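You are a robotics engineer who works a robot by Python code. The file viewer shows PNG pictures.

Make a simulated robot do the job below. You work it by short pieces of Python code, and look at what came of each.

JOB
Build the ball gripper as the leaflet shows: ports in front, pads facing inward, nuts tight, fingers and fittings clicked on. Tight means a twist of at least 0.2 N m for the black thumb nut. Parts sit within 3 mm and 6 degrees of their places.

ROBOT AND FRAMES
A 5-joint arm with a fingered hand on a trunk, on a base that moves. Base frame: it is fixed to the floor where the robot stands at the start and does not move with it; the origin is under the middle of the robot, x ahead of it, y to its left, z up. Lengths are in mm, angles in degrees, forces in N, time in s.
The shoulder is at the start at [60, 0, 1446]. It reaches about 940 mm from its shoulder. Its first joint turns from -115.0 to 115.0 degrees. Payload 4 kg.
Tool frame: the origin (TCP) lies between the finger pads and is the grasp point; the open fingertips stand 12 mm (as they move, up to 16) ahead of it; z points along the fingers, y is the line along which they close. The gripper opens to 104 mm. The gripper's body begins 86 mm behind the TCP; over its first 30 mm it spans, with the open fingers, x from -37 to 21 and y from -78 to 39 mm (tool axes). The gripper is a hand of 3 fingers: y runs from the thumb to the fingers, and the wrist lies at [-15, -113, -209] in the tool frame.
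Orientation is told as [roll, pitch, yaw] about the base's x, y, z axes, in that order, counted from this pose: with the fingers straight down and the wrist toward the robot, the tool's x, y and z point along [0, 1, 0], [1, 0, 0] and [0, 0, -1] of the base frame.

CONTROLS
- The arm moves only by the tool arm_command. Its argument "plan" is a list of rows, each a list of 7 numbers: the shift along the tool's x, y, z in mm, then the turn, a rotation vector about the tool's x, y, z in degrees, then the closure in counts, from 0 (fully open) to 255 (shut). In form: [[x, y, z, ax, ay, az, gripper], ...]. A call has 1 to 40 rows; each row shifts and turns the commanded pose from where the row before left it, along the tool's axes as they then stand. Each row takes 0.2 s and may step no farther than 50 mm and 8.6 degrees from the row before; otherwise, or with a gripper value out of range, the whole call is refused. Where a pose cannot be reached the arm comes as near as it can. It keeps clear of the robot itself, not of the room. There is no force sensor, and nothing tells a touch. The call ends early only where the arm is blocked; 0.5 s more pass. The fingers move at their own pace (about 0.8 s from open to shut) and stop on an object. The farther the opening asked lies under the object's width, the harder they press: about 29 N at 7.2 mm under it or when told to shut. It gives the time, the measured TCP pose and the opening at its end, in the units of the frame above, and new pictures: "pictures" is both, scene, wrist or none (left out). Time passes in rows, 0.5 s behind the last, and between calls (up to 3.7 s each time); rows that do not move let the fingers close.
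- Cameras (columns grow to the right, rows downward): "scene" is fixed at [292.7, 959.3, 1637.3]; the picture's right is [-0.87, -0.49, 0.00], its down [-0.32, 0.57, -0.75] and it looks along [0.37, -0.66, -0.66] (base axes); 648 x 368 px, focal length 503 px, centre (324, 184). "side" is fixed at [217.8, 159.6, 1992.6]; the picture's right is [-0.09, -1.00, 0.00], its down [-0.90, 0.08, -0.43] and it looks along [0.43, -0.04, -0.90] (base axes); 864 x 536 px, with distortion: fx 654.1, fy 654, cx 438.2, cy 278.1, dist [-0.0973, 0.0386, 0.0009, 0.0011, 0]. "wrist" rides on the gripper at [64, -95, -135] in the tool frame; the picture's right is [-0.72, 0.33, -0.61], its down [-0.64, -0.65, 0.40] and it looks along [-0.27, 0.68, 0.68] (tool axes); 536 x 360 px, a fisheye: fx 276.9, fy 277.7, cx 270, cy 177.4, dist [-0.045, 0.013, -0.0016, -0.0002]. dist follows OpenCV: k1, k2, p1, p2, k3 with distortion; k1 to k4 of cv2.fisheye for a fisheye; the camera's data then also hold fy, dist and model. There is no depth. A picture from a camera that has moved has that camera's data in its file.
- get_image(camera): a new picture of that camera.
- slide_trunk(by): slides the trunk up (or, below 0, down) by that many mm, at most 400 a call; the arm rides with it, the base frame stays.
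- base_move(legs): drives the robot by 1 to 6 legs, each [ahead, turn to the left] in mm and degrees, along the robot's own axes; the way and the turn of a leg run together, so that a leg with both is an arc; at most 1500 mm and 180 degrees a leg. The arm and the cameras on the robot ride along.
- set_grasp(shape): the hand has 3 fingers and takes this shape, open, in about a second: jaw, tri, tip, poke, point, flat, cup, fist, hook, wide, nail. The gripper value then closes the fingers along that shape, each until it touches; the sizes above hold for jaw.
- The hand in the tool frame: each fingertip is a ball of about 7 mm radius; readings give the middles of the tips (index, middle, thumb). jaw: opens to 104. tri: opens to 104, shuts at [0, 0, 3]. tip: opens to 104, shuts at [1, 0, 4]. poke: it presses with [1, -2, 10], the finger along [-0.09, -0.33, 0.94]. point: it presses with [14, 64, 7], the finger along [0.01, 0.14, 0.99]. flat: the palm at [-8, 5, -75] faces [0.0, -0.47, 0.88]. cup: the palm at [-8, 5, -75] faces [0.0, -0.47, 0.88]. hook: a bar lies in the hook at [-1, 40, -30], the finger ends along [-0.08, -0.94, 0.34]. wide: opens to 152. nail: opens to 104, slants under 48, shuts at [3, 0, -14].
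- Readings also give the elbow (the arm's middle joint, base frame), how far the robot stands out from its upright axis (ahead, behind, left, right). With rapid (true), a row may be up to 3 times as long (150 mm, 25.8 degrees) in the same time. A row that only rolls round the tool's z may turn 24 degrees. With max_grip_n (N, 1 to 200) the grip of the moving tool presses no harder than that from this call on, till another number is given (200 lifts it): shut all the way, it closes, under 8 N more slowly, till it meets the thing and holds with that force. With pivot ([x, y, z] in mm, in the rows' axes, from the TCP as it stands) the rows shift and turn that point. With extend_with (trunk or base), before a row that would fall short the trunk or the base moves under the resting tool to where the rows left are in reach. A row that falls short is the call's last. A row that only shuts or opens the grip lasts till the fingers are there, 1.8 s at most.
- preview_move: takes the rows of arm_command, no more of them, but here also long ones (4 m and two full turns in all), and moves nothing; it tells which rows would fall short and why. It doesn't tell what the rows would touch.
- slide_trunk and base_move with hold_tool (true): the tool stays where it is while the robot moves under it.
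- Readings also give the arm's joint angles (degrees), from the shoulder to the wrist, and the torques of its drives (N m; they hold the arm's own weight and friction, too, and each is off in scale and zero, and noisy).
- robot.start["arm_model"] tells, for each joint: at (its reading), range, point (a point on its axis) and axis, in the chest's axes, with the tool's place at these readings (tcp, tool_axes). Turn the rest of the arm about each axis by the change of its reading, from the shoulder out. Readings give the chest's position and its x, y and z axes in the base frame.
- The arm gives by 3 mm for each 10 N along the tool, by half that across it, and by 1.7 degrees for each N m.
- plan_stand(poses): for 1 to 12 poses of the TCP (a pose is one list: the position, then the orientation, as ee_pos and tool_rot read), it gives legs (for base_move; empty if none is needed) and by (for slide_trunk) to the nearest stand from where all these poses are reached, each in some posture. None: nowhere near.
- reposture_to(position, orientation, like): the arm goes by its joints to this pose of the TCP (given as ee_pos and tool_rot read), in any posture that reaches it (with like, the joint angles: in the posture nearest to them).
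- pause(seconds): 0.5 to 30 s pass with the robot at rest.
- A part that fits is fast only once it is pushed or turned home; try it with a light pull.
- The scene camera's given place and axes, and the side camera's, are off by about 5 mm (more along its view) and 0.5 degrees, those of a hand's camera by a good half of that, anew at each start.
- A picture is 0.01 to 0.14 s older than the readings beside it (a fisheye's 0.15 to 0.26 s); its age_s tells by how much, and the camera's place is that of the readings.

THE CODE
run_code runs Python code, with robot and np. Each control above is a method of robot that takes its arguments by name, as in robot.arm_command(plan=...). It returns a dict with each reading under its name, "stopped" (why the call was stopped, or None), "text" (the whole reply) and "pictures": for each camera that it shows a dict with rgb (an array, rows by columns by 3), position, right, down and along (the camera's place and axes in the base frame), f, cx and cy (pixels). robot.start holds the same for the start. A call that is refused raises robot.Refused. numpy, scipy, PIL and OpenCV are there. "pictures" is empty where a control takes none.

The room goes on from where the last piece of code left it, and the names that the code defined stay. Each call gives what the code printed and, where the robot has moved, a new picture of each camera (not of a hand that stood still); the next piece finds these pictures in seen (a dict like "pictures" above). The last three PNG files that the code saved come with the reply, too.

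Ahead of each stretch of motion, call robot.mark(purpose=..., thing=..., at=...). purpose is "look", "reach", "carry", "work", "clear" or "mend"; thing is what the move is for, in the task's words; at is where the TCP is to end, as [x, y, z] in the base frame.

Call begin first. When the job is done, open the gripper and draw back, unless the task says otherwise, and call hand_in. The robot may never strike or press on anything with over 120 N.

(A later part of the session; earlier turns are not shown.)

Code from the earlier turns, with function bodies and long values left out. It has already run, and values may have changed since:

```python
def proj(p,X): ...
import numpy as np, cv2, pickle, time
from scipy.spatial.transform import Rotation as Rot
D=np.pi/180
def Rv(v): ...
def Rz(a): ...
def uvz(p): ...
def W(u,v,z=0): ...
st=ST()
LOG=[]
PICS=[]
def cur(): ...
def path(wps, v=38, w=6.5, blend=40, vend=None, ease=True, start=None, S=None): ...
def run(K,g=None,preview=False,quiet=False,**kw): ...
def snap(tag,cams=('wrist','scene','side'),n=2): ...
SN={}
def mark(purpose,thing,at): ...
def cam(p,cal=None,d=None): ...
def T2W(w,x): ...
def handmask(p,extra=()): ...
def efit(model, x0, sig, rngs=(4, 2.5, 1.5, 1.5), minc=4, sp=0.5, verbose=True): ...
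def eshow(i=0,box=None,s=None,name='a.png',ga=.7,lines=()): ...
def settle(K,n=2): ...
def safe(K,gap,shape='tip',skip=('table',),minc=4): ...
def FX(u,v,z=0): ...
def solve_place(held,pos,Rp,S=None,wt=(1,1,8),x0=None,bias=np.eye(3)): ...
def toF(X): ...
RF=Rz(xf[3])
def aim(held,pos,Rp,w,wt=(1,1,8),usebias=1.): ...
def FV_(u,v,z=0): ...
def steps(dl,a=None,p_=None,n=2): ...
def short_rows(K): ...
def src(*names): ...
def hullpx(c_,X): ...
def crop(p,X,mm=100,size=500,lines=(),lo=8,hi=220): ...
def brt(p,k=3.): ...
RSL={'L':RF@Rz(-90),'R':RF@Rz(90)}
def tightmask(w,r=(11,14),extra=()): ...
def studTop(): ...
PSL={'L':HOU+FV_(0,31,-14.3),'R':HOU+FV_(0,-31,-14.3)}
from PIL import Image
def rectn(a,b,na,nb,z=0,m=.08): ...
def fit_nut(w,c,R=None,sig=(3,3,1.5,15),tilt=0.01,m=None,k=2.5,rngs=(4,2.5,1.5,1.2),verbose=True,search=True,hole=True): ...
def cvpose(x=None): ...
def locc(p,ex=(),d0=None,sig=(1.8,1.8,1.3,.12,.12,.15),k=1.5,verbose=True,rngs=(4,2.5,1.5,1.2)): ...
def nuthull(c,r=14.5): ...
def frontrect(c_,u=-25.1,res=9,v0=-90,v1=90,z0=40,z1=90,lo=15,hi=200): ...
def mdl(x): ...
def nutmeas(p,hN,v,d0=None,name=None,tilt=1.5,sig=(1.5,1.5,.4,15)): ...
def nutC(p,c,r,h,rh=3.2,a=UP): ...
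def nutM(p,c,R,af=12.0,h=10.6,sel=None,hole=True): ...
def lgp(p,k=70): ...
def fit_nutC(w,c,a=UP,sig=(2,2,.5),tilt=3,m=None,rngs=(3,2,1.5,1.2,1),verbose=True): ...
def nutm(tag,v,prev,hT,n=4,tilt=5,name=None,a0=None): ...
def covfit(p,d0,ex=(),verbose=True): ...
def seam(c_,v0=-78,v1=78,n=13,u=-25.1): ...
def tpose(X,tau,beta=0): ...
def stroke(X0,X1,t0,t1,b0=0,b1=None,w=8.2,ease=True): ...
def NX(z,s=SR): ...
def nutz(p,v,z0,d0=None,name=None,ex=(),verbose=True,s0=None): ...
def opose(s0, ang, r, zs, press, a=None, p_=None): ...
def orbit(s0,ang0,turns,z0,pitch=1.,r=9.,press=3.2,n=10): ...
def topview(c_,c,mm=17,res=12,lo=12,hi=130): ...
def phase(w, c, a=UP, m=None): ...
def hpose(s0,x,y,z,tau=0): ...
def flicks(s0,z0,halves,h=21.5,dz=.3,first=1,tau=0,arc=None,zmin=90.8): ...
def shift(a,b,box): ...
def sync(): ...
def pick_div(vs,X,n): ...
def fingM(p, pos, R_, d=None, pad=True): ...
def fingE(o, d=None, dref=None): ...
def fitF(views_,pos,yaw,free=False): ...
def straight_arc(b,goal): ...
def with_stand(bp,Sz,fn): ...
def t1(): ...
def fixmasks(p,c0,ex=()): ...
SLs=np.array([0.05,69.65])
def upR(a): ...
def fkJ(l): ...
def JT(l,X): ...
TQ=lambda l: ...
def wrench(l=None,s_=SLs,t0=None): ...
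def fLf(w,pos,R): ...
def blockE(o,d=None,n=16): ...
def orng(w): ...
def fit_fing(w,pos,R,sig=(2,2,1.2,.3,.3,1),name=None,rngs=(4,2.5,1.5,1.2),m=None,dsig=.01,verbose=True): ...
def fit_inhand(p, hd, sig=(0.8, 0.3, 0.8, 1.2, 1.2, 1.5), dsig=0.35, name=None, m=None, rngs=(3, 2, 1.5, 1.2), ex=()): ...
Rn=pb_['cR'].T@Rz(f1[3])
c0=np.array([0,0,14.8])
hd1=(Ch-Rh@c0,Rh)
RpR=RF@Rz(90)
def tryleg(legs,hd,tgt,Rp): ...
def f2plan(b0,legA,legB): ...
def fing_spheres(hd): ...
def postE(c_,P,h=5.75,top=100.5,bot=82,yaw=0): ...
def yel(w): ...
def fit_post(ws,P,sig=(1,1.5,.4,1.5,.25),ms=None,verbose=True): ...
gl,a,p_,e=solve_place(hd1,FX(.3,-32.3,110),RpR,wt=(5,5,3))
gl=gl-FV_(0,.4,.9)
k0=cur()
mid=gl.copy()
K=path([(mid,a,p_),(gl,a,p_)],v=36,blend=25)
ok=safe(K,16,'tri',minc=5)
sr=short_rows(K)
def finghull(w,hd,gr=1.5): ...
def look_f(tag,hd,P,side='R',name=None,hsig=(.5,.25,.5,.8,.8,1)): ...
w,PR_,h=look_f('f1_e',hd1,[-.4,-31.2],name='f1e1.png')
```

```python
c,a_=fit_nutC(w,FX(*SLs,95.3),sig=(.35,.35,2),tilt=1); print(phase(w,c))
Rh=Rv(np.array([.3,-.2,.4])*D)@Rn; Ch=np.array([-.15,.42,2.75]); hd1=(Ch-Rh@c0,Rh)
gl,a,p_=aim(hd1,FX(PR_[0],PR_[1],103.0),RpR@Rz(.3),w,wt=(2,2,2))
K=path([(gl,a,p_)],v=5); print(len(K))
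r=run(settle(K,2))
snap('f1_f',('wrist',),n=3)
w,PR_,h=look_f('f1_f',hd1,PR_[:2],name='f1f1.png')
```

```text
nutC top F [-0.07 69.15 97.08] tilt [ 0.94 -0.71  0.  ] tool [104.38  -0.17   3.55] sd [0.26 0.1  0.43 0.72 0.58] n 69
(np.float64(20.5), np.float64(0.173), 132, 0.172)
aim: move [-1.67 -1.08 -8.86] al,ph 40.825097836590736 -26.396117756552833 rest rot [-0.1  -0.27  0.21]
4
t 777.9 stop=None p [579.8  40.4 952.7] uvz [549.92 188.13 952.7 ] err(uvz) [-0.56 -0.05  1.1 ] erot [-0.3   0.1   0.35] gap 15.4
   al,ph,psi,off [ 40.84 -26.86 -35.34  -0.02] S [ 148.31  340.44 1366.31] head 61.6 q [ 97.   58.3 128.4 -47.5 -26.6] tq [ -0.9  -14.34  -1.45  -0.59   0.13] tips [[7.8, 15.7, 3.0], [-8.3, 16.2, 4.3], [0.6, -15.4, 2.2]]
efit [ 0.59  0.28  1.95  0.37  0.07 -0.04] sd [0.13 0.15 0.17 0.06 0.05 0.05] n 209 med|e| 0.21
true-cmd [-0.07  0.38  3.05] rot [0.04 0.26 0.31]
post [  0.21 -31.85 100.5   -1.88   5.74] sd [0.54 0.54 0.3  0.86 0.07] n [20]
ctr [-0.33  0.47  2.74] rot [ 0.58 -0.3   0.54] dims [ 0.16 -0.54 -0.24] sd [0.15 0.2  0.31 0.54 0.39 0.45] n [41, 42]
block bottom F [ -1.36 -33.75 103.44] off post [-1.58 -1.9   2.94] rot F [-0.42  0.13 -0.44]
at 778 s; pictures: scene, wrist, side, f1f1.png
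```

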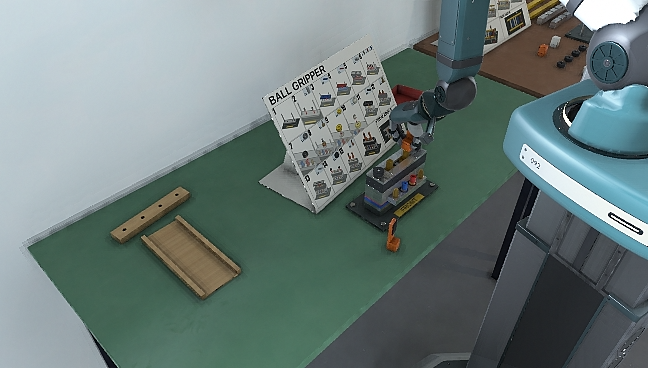

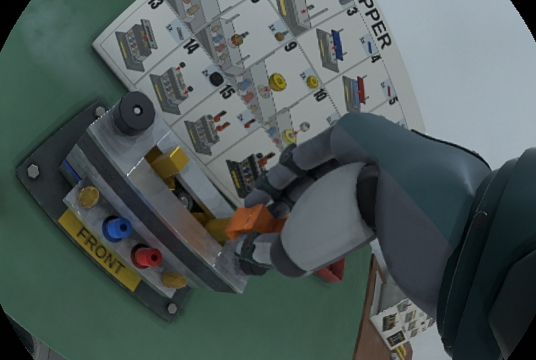

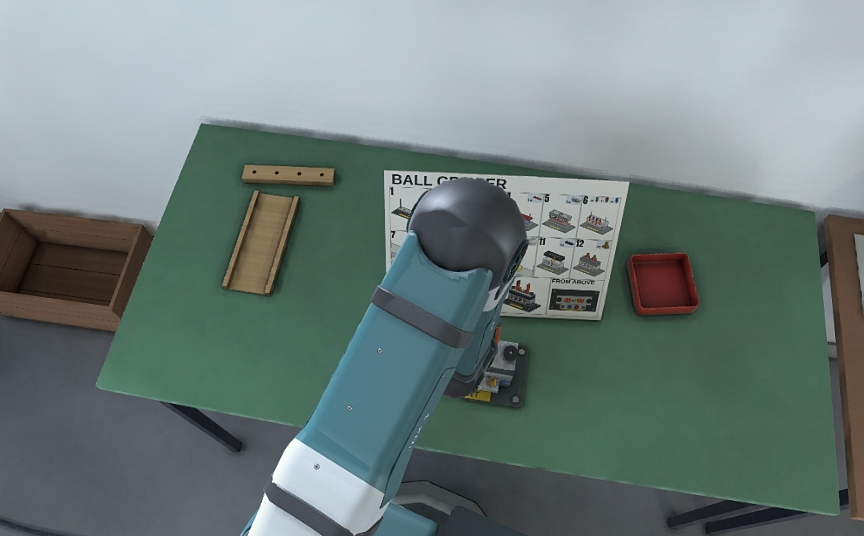

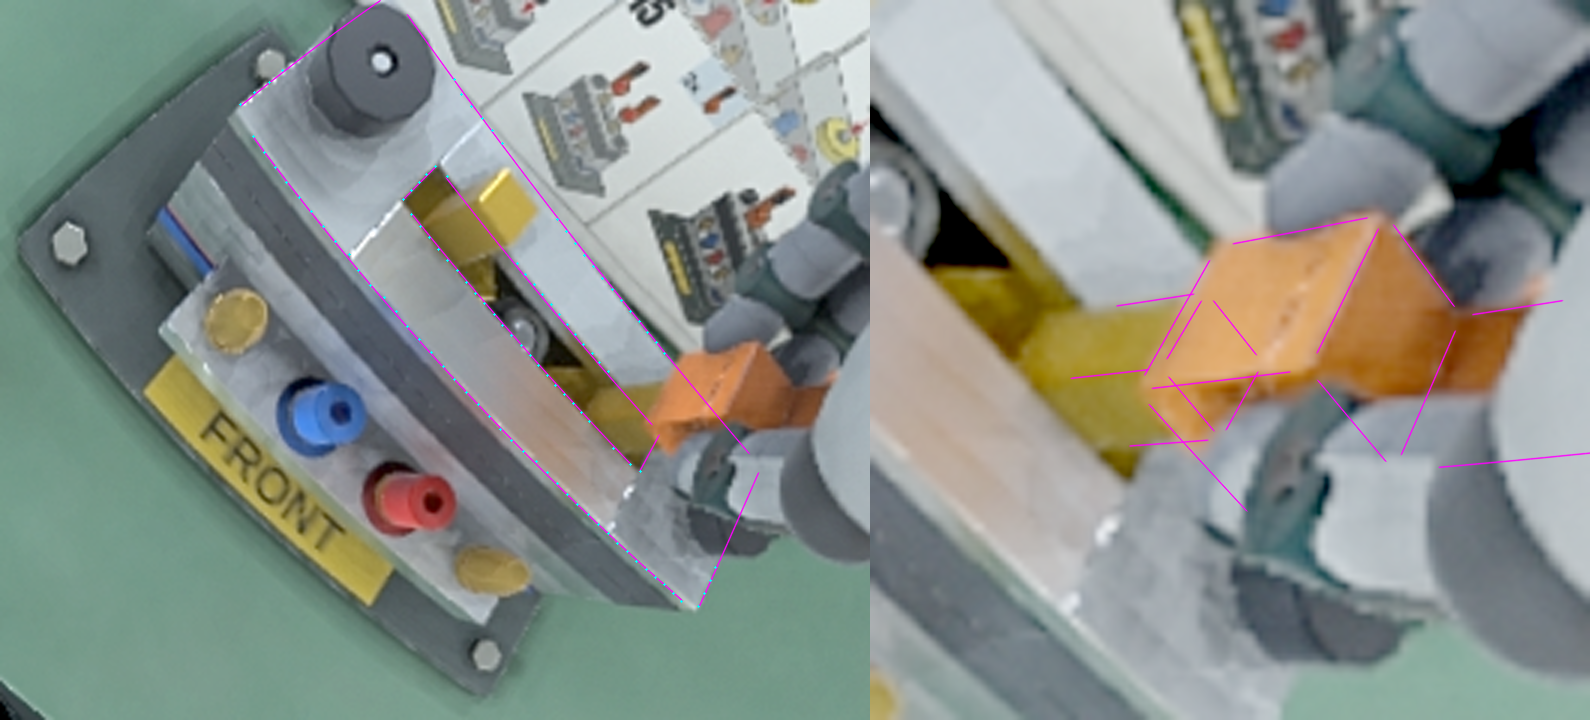

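```python
PR_=np.array([.15,-32.05,100.5,0]); Rh=Rv(np.array([.4,-.25,.45])*D)@Rn; Ch=np.array([-.2,.43,2.74]); hd1=(Ch-Rh@c0,Rh)
gl,a,p_=aim(hd1,FX(PR_[0]-.1,PR_[1]-.15,101.3),RpR,w,wt=(2,2,2))
a=.5*(a+cur()[3]); 
K=np.array([np.r_[gl,a,p_]])
r=run(settle(K,2))
snap('f1_g',('wrist',),n=3)
w,_,h=look_f('f1_g',hd1,PR_[:2],name='f1g1.png')
```

```text
aim: move [ 1.41  1.27 -2.09] al,ph 40.5955894750696 -26.023404277923554 rest rot [-0.05 -0.14  0.11]
t 778.7 stop=None p [582.2  40.3 950.9] uvz [552.26 188.65 950.9 ] err(uvz) [ 0.37 -0.8   1.4 ] erot [ 0.03 -0.02  0.05] gap 15.4
   al,ph,psi,off [ 40.72 -26.17 -35.33   0.17] S [ 148.2   340.51 1366.3 ] head 61.6 q [ 96.7  58.7 127.9 -47.3 -26.1] tq [ -0.11 -15.2   -1.13  -0.68   0.  ] tips [[7.8, 15.7, 3.0], [-8.3, 16.2, 4.3], [0.6, -15.4, 2.2]]
efit [-0.2   1.01  1.13  0.39  0.15 -0.07] sd [0.13 0.14 0.18 0.06 0.05 0.05] n 200 med|e| 0.20
true-cmd [-0.08  0.12  2.52] rot [ 0.37  0.23 -0.01]
post [  0.21 -32.1  100.5   -0.19   5.72] sd [0.54 0.56 0.3  0.96 0.07] n [12]
ctr [-0.3   0.51  2.68] rot [ 0.41 -0.09  0.1 ] dims [ 0.18 -0.57 -0.23] sd [0.15 0.2  0.31 0.53 0.4  0.45] n [41, 44]
block bottom F [  0.06 -32.47 100.86] off post [-0.15 -0.37  0.36] rot F [ 0.33  0.17 -0.47]
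at 779 s; pictures: scene, wrist, side, f1g1.png
```

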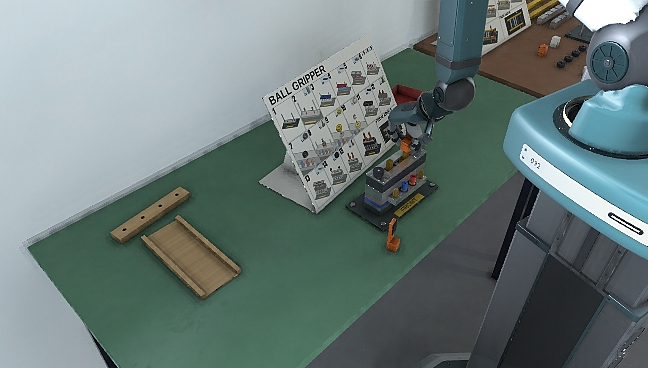

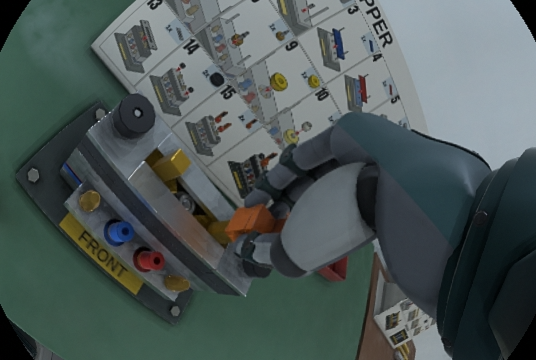

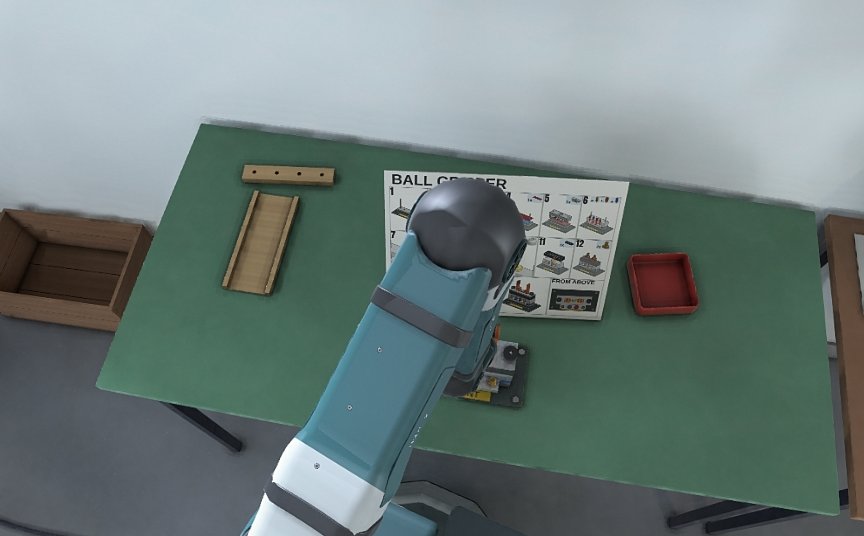

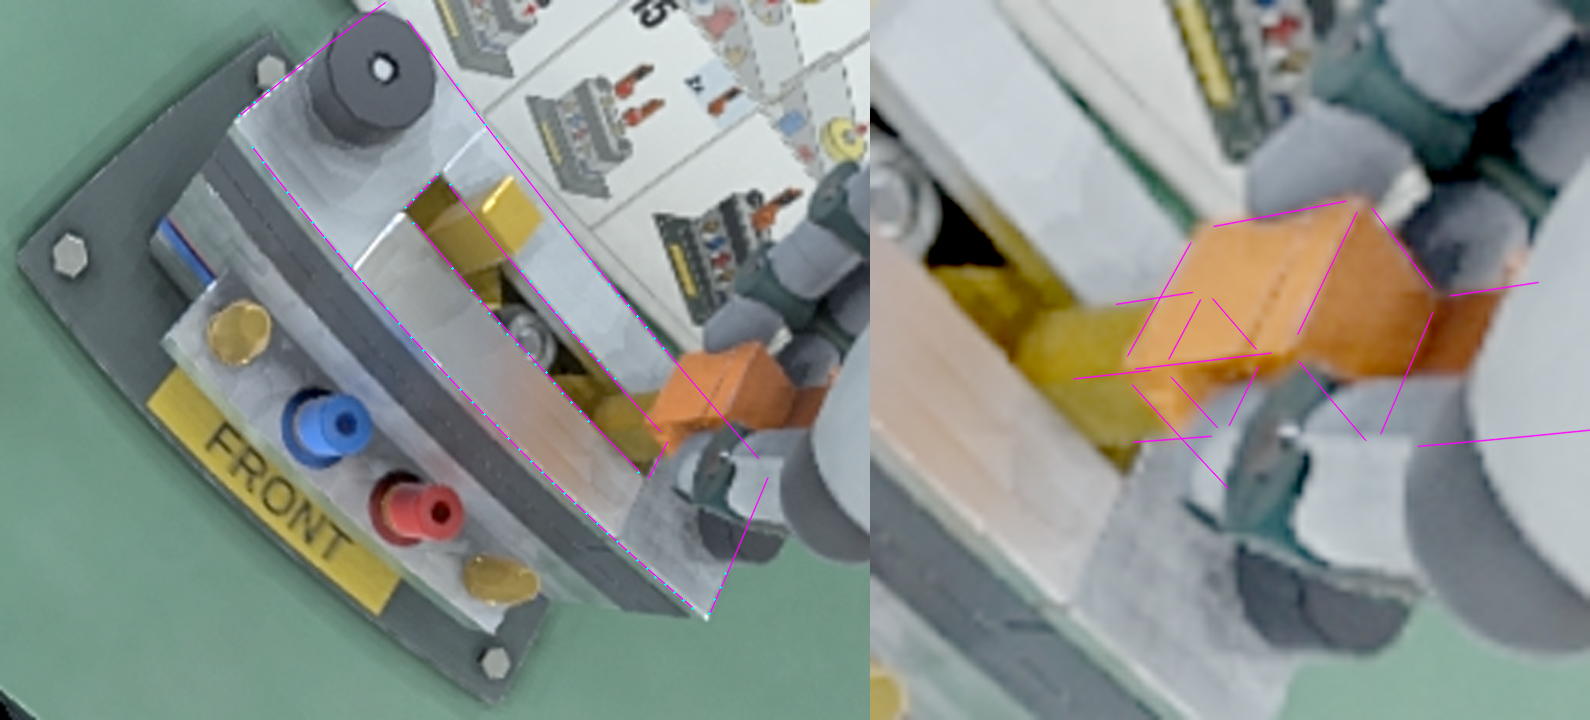

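```python
src('steps')
TQR=np.array([-.4,-14.8,-1.2,-.68,.04])
def force(X,t0):
    l=LOG[-1]; J=JT(l,X); d=TQ(l)-t0; wg=1/np.array([.25,.6,.4,.08,.035])
    A=J[:,[0,1,2]]; x=np.linalg.lstsq(A*wg[:,None],d*wg,rcond=None)[0]; print('   F(u,v,z)',x.round(1),'res',(d-A@x).round(2)); return x
k=cur(); K=np.array([k+np.r_[FV_(0,.15,-z),0,0] for z in(1.5,3.5,6)])
r=run(settle(K,2)); force(FX(0,-32,98),TQR)
snap('f1_h',('wrist',),n=3)
w,_,h=look_f('f1_h',hd1,PR_[:2],name='f1h1.png',hsig=(1,.4,1.5,2,2,2))
```

```text
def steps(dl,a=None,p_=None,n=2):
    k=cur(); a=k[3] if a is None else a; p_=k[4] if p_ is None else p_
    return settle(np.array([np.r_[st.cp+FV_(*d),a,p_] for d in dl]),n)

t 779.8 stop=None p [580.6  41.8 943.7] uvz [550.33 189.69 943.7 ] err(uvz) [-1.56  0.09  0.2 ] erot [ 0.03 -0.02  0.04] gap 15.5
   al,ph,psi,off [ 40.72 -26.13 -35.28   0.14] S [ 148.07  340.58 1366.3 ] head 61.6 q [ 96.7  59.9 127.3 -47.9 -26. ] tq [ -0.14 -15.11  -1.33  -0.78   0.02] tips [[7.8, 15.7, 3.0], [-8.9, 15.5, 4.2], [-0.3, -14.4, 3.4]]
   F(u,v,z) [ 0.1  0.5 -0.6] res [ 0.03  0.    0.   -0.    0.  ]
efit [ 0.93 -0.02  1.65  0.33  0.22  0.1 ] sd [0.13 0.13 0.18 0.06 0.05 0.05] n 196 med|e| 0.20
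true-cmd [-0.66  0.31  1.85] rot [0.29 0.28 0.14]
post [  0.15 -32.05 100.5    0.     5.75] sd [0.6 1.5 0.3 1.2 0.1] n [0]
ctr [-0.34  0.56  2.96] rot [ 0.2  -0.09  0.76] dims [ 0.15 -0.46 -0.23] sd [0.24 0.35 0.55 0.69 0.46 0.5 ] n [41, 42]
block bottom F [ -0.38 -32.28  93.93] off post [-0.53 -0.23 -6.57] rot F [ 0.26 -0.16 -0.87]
at 780 s; pictures: scene, wrist, side, f1h1.png
```

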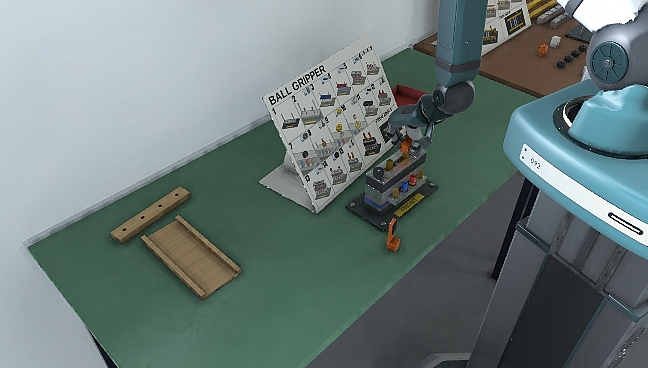

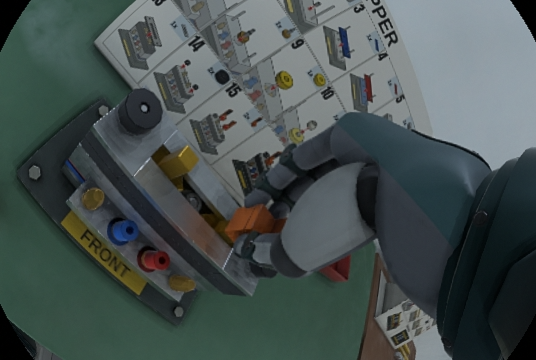

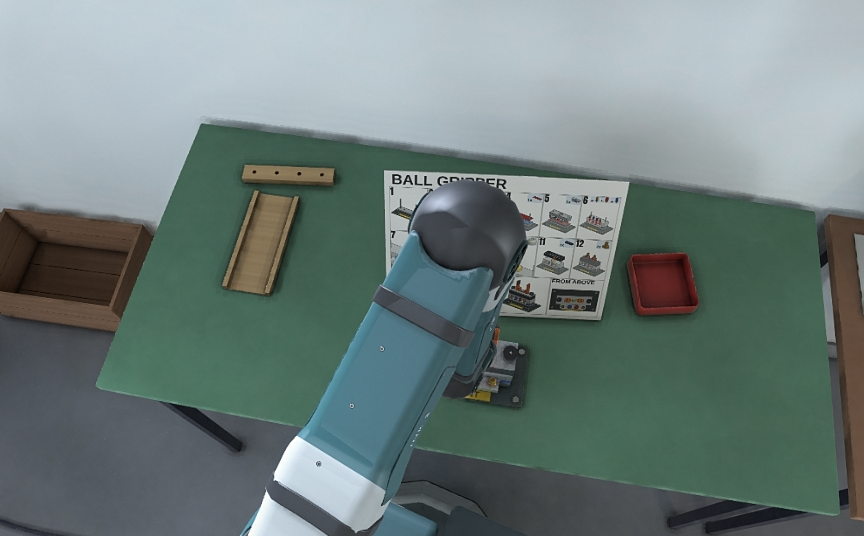

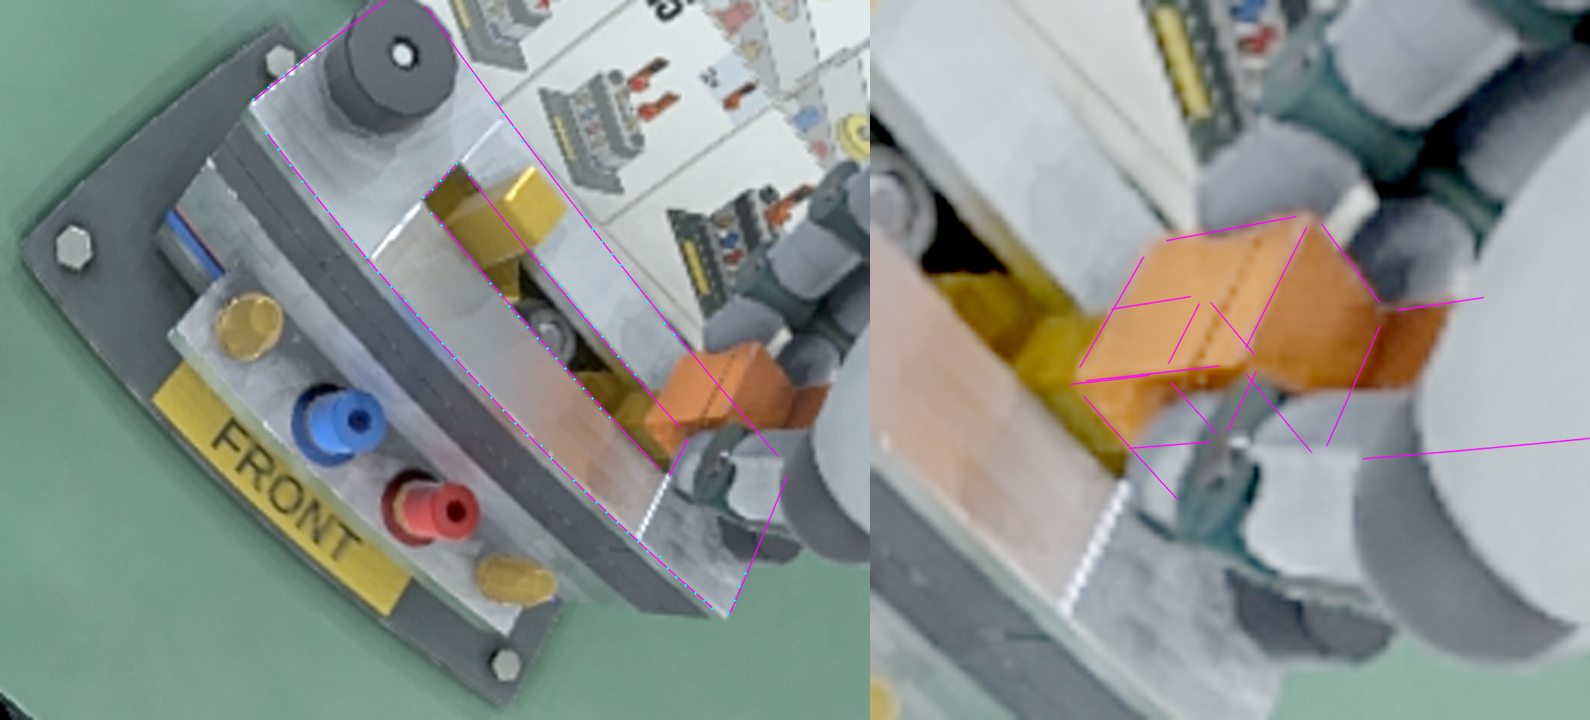

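```python
sync()
mark('work','orange finger',st.cp-[0,0,14])
K=steps([(0.2,0.1,-z) for z in(3,7,10.5,13,14.5)],n=2)
r=run(K); force(FX(0,-32,98),TQR)
snap('f1_i',('wrist',),n=3)
w,_,h=look_f('f1_i',hd1,PR_[:2],name='f1i1.png',hsig=(1,.4,1.5,2,2,2))
```

```text
t 781.3 stop=None p [582.   40.6 933.2] uvz [551.99 188.89 933.2 ] err(uvz) [-0.1  -0.81  4.2 ] erot [ 0.13 -0.12  0.12] gap 16.1
   al,ph,psi,off [ 40.77 -26.18 -35.36   0.35] S [ 148.32  340.03 1365.9 ] head 61.6 q [ 96.7  62.  125.8 -48.5 -26. ] tq [ -0.27 -13.01  -1.91  -0.24   0.04] tips [[9.2, 15.2, 2.7], [-9.6, 15.0, 3.6], [-0.3, -14.4, 3.4]]
   F(u,v,z) [-2.4  1.1  7.6] res [ 0.02 -0.35 -0.11  0.03  0.01]
efit [0.13 1.22 1.04 0.2  0.13 0.08] sd [0.12 0.11 0.16 0.05 0.05 0.05] n 196 med|e| 0.21
true-cmd [-0.28  0.4   5.23] rot [0.3  0.06 0.2 ]
post [  0.15 -32.05 100.5    0.     5.75] sd [0.6 1.5 0.3 1.2 0.1] n [0]
ctr [-1.62  0.48  2.5 ] rot [ 0.68 -0.35  1.22] dims [ 0.26 -0.61 -0.17] sd [0.24 0.35 0.56 0.74 0.47 0.5 ] n [38, 46]
block bottom F [  0.1  -33.25  83.61] off post [ -0.05  -1.2  -16.89] rot F [ 0.01 -0.06 -1.37]
at 781 s; pictures: scene, wrist, side, f1i1.png
```

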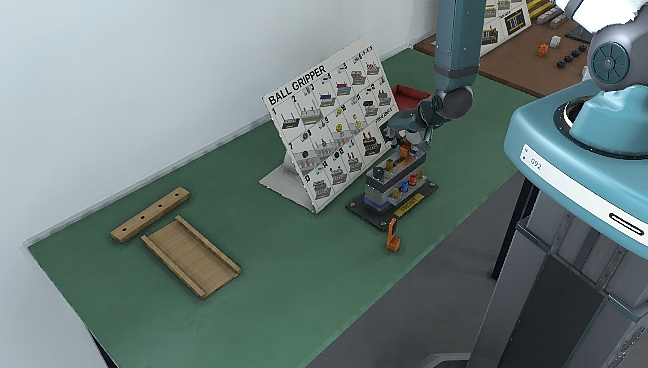

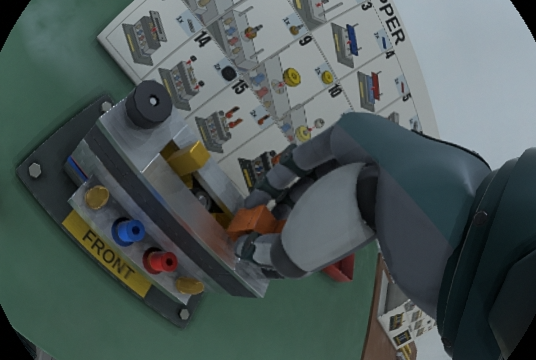

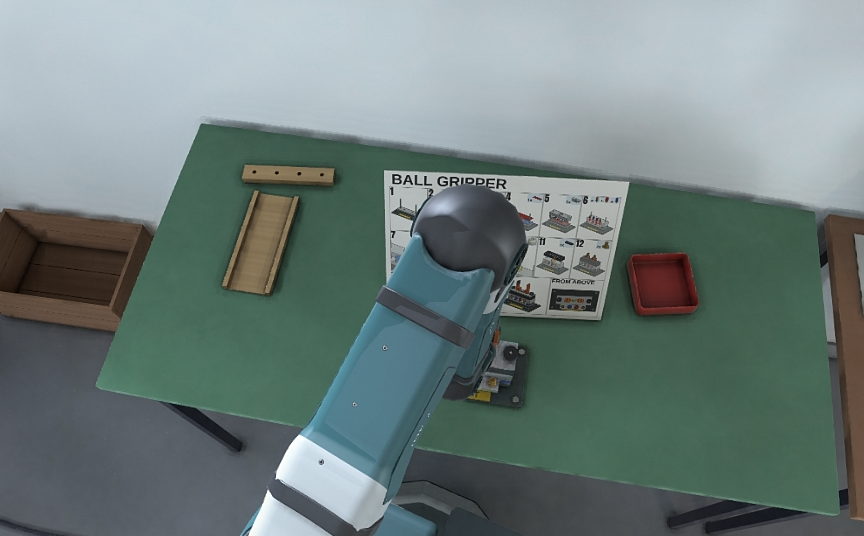

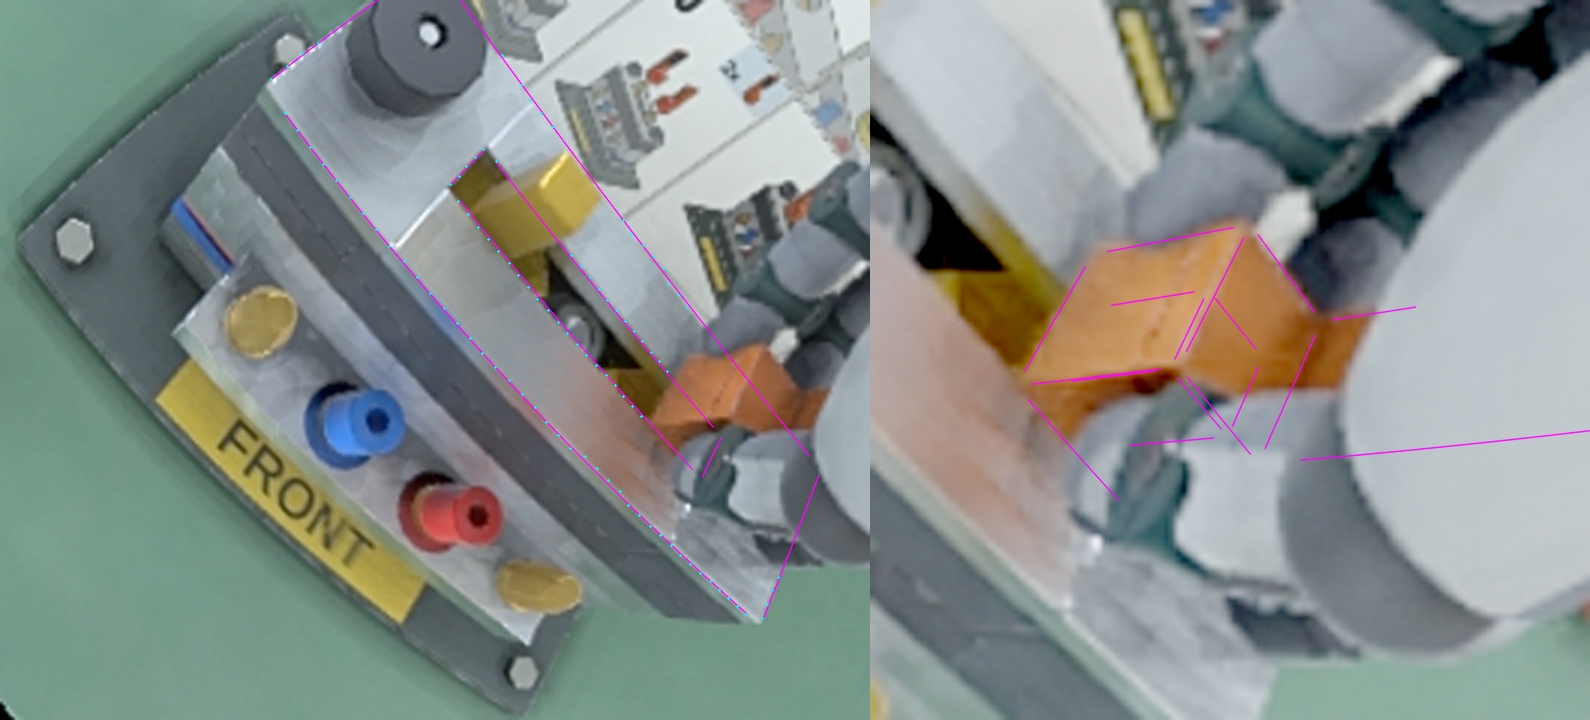

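```python
import types
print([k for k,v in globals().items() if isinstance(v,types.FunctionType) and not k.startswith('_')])
print(PSL,RSL if np.size(RSL)<20 else '', len(PICS))
```

```text
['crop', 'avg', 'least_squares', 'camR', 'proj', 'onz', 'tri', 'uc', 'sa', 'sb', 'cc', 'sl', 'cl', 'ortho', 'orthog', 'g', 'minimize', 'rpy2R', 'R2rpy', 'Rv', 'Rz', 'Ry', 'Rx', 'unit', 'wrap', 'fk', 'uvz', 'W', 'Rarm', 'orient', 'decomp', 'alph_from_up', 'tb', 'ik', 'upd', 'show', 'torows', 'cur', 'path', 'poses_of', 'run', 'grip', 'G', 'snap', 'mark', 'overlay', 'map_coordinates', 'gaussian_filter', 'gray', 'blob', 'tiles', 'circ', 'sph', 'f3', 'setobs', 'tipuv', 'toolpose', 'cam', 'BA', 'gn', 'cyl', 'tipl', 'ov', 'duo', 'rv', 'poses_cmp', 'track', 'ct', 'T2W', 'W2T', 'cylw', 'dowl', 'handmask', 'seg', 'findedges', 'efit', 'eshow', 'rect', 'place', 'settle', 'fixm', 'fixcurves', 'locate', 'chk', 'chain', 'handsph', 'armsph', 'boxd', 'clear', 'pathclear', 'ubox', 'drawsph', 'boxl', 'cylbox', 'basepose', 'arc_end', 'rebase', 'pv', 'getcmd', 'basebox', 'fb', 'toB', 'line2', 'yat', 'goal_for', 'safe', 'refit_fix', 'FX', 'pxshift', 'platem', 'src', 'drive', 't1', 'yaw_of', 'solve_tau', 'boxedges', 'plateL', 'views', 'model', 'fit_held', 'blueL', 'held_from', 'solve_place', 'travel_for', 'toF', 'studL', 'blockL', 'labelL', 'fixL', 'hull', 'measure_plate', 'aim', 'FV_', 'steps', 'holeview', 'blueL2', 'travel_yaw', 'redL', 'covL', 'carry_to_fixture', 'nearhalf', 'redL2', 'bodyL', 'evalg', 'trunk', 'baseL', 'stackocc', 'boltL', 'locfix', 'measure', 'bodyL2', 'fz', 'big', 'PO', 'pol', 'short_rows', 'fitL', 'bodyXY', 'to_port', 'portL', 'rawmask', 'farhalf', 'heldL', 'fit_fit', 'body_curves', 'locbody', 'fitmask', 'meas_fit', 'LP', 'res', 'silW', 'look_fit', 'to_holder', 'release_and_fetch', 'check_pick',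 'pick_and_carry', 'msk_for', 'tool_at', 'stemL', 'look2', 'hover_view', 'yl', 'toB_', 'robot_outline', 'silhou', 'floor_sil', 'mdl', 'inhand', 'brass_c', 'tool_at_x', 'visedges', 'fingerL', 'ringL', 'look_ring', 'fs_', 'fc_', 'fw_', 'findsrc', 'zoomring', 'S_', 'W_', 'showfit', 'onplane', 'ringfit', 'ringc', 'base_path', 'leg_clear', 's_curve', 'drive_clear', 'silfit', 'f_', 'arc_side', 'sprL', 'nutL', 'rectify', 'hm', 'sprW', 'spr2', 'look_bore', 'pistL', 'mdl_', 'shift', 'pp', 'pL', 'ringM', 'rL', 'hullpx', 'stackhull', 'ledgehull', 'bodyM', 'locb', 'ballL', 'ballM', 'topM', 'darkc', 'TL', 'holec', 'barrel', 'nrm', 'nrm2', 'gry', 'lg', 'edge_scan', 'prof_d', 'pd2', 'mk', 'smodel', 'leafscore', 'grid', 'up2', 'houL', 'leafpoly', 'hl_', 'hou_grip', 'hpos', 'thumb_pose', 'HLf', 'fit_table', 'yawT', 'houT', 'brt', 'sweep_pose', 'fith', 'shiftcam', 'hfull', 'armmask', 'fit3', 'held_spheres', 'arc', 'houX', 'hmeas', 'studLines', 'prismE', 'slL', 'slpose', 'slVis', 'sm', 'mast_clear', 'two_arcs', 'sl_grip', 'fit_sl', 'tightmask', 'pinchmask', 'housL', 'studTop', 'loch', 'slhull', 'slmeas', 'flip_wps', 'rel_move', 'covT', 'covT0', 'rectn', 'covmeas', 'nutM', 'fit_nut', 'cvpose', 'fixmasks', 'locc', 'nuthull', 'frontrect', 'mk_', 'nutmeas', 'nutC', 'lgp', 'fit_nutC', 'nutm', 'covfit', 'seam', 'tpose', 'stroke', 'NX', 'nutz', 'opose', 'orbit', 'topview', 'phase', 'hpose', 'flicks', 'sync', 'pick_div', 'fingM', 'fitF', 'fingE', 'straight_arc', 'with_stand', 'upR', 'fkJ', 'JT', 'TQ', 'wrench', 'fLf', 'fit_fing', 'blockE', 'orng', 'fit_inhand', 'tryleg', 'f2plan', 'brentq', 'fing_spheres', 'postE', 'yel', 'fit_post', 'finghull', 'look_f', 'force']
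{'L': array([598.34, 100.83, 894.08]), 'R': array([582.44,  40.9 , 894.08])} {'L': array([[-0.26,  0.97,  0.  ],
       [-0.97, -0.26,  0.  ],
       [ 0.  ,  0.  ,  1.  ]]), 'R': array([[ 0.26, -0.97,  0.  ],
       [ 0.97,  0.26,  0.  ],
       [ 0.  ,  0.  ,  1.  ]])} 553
at 781 s; pictures: none, as the robot has not moved
```

```python
cTL,cTR,cBL,cBR=W(793,412,1064),W(843,-4,1064),W(644,396,804),W(695,-24,804)
def lfp(a,b): 
    a=np.asarray(a)[...,None]; b=np.asarray(b)[...,None]; return (cTL*(1-a)+cTR*a)*(1-b)+(cBL*(1-a)+cBR*a)*b
def lfrect(p,a0,a1,b0,b1,res=7):
    c_=cam(p); A,B=np.meshgrid(np.linspace(a0,a1,int((a1-a0)*420*res)),np.linspace(b0,b1,int((b1-b0)*300*res)))
    q=proj(c_,lfp(A,B).reshape(-1,3)).reshape(*A.shape,2).astype(np.float32); im=cv2.remap(np.asarray(p['rgb'],np.float32),q[...,0],q[...,1],cv2.INTER_CUBIC)
    return (np.clip(im/np.percentile(im,97),0,1)**.6*255).astype(np.uint8)
cand=[]
Pq=lfp(np.array([.77,.97,.97,.77,.87]),np.array([.76,.76,.95,.95,.86]))
for p in PICS:
    if p.get('cam')!='wrist': continue
    try:
        c_=cam(p); 
        if np.any((Pq-c_['position'])@c_['along']<10): continue
        q=proj(c_,Pq)
        if q.min()<3 or q[:,0].max()>532 or q[:,1].max()>356: continue
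        m=handmask(c_); mm=np.zeros_like(m); cv2.fillPoly(mm,[np.round(q[:4]).astype(np.int32)],1)
        cand.append((int(mm.sum()),round(float((m*mm).sum()/mm.sum()),2),p['id'],p['tag']))
    except Exception as ex: pass
good=sorted([c for c in cand if c[1]<.12],reverse=True); print(good[:12])
ims=[lfrect(PICS[c[2]],.73,1.,.7,1.,6) for c in good[:4]]
Image.fromarray(np.vstack([np.hstack(ims[:2]),np.hstack(ims[2:4])])).save('lf_top1.png')
```

```text
[(2339, 0.0, 381, 'h13'), (2328, 0.0, 387, 'h15'), (2327, 0.0, 385, 'h14'), (2297, 0.0, 383, 'h13b'), (2224, 0.0, 185, 'k2'), (2208, 0.0, 203, 'r2'), (2208, 0.0, 200, 'r2'), (2200, 0.0, 212, 'r5'), (2200, 0.0, 209, 'r4'), (2197, 0.0, 182, 'k1'), (2197, 0.0, 179, 'k1'), (2184, 0.0, 197, 'r1')]
at 781 s; pictures: lf_top1.png
```

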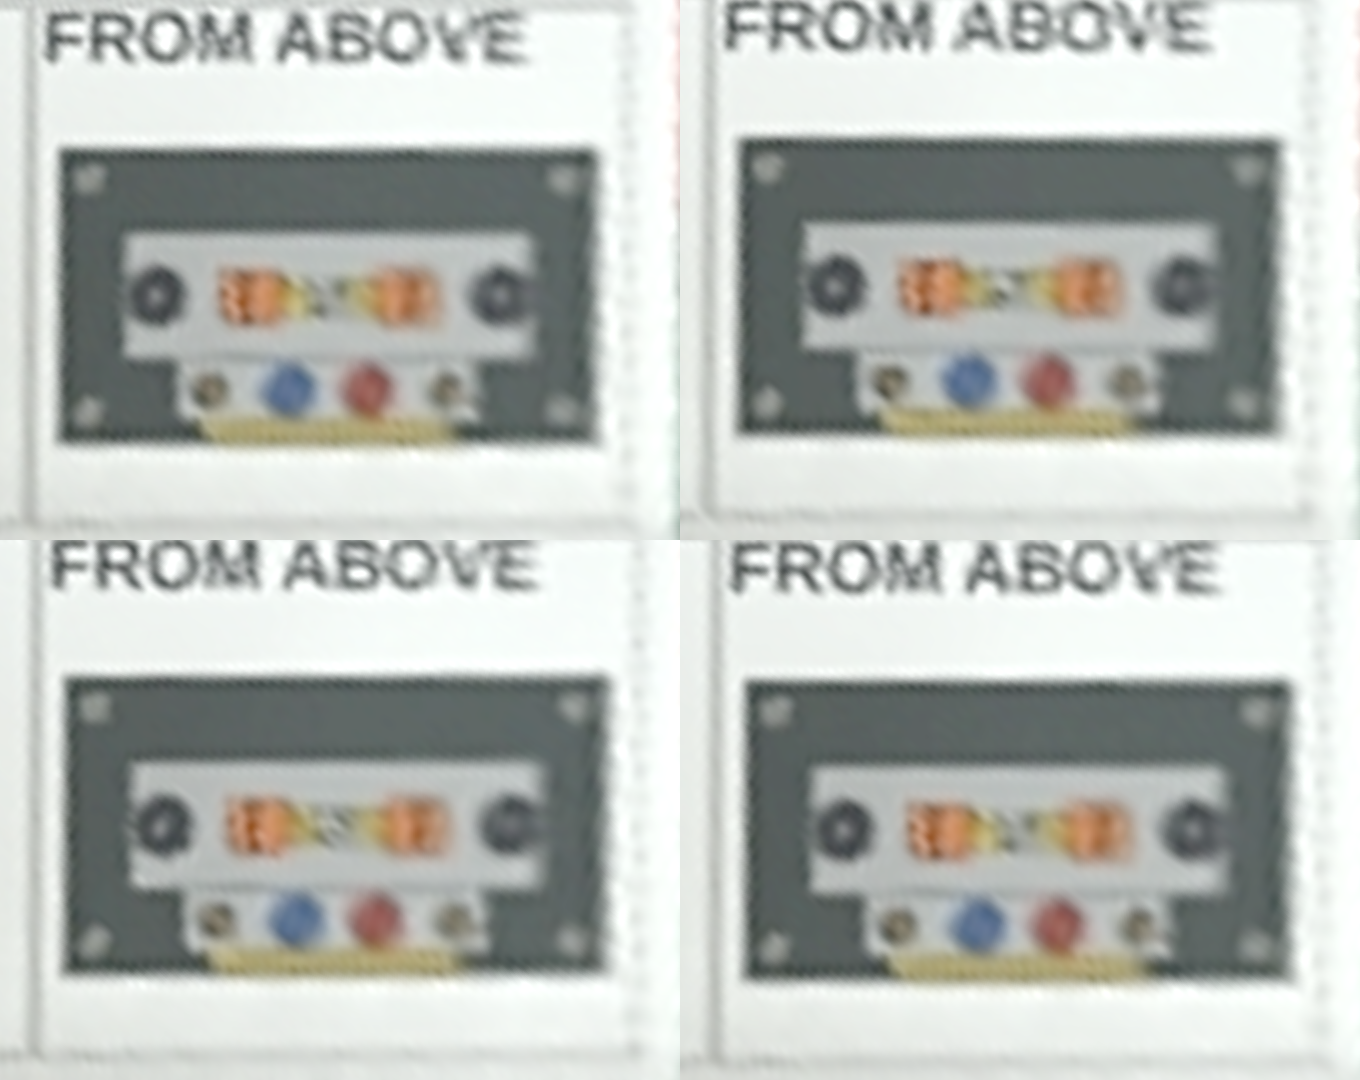

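```python
cp0=st.cp.copy(); sync(); print(toF(st.cp),toF(cp0))
dz=toF(cp0)[2]-toF(st.cp)[2]
K=steps([(0,-.1*i,dz-z) for i,z in enumerate((2.5,5,7))],n=2)
r=run(K); force(FX(0,-32,98),TQR)
snap('f1_j',('wrist',),n=3)
w,_,h=look_f('f1_j',h,PR_[:2],name='f1j1.png',hsig=(1,.4,1.5,2,2,2))
```

```text
re-anchored [ 0.25 -0.65  0.63]
[  0.1  -32.04  95.75] [ -0.15 -31.39  95.12]
t 782.4 stop=None p [582.4  41.3 930.9] uvz [552.2  189.67 930.9 ] err(uvz) [-0.14  0.81  8.9 ] erot [-0.15 -0.43 -0.07] gap 16.6
   al,ph,psi,off [ 41.16 -25.98 -35.14  -0.06] S [ 147.75  341.01 1367.19] head 61.6 q [ 96.9  62.5 125.5 -49.  -26. ] tq [ 0.92 -5.95  0.1   1.44 -0.1 ] tips [[9.2, 15.2, 2.7], [-8.5, 15.4, 2.1], [-0.2, -14.5, 2.3]]
   F(u,v,z) [-1.   4.1 21.1] res [-0.17  0.78  0.23 -0.05 -0.04]
efit [-0.29 -0.61  1.81  0.39  0.2   0.13] sd [0.12 0.11 0.17 0.05 0.05 0.05] n 194 med|e| 0.21
true-cmd [-0.26  0.15 10.71] rot [ 0.18 -0.14  0.06]
post [  0.15 -32.05 100.5    0.     5.75] sd [0.6 1.5 0.3 1.2 0.1] n [0]
ctr [-1.42  0.68  1.51] rot [0.48 0.48 0.28] dims [ 0.26 -0.4  -0.08] sd [0.24 0.35 0.55 0.67 0.47 0.49] n [38, 42]
block bottom F [  0.51 -33.79  83.  ] off post [  0.36  -1.74 -17.5 ] rot F [ 0.36  0.14 -1.92]
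at 782 s; pictures: scene, wrist, side, f1j1.png
```

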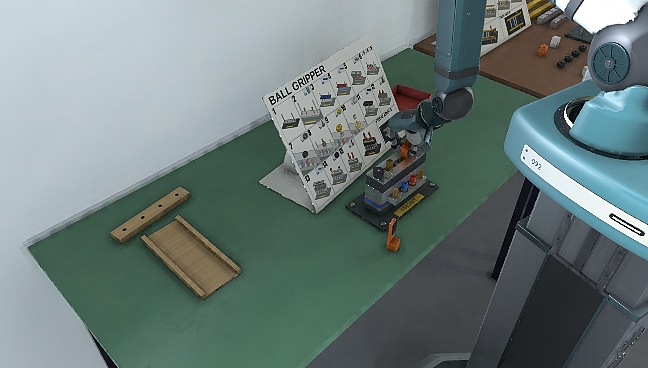

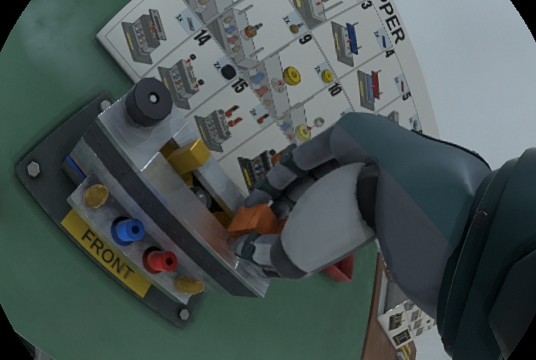

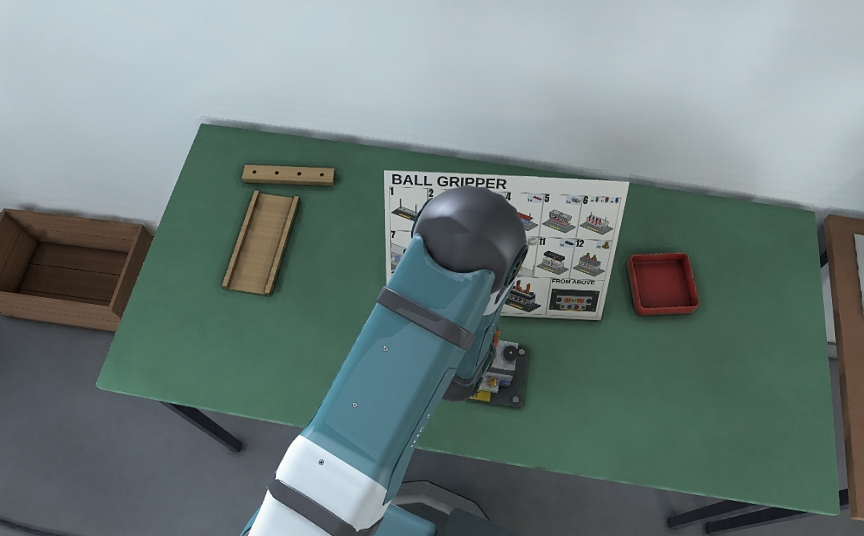

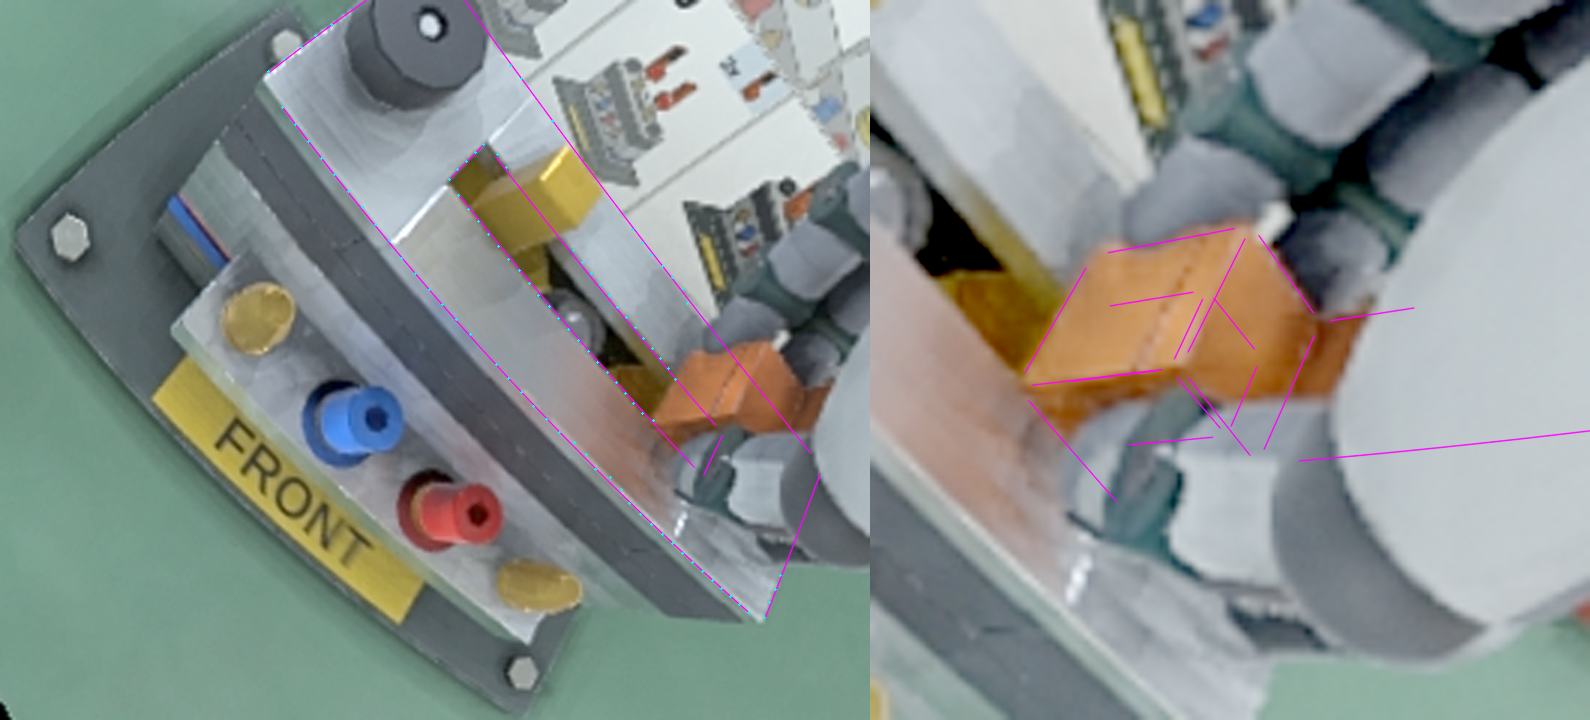

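```python
cp0=st.cp.copy(); sync(); o_=toF(cp0)-toF(st.cp); print(o_)
K=steps([o_+d for d in([0,0,5],[0,.6,9.5],[0,2.2,9.8],[0,2.4,12.5],[0,2.4,15.2])],n=2)
r=run(K); force(FX(0,-32,98),TQR)
snap('f1_k',('wrist',),n=3)
w,_,h=look_f('f1_k',h,PR_[:2],name='f1k1.png',hsig=(1,.4,2,2,2,2))
```

```text
[0. 0. 0.]
t 783.9 stop=None p [582.6  41.1 935.3] uvz [552.44 189.52 935.3 ] err(uvz) [ 0.1  -1.73 -1.9 ] erot [ 0.21 -0.05 -0.26] gap 15.4
   al,ph,psi,off [ 40.68 -25.88 -35.03   0.04] S [ 149.34  338.95 1366.21] head 61.6 q [ 96.6  61.6 126.2 -48.5 -25.9] tq [ -1.36 -17.57  -2.48  -1.65   0.12] tips [[9.2, 15.2, 2.7], [-7.2, 15.4, 4.0], [-0.5, -14.5, 3.7]]
   F(u,v,z) [-1.9 -1.7 -5.6] res [ 0.    0.18  0.06 -0.01  0.  ]
efit [0.02 1.37 0.44 0.27 0.17 0.13] sd [0.11 0.13 0.17 0.06 0.05 0.05] n 191 med|e| 0.22
true-cmd [-0.23 -0.4  -1.46] rot [ 0.43  0.18 -0.12]
post [  0.15 -32.05 100.5    0.     5.75] sd [0.6 1.5 0.3 1.2 0.1] n [0]
ctr [-0.69  0.8   3.42] rot [-0.21 -0.17 -0.89] dims [ 0.12 -0.35 -0.28] sd [0.24 0.36 0.57 0.68 0.47 0.47] n [41, 45]
block bottom F [  0.57 -31.76  83.97] off post [  0.42   0.29 -16.53] rot F [ 0.36  0.53 -0.9 ]
at 784 s; pictures: scene, wrist, side, f1k1.png
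```

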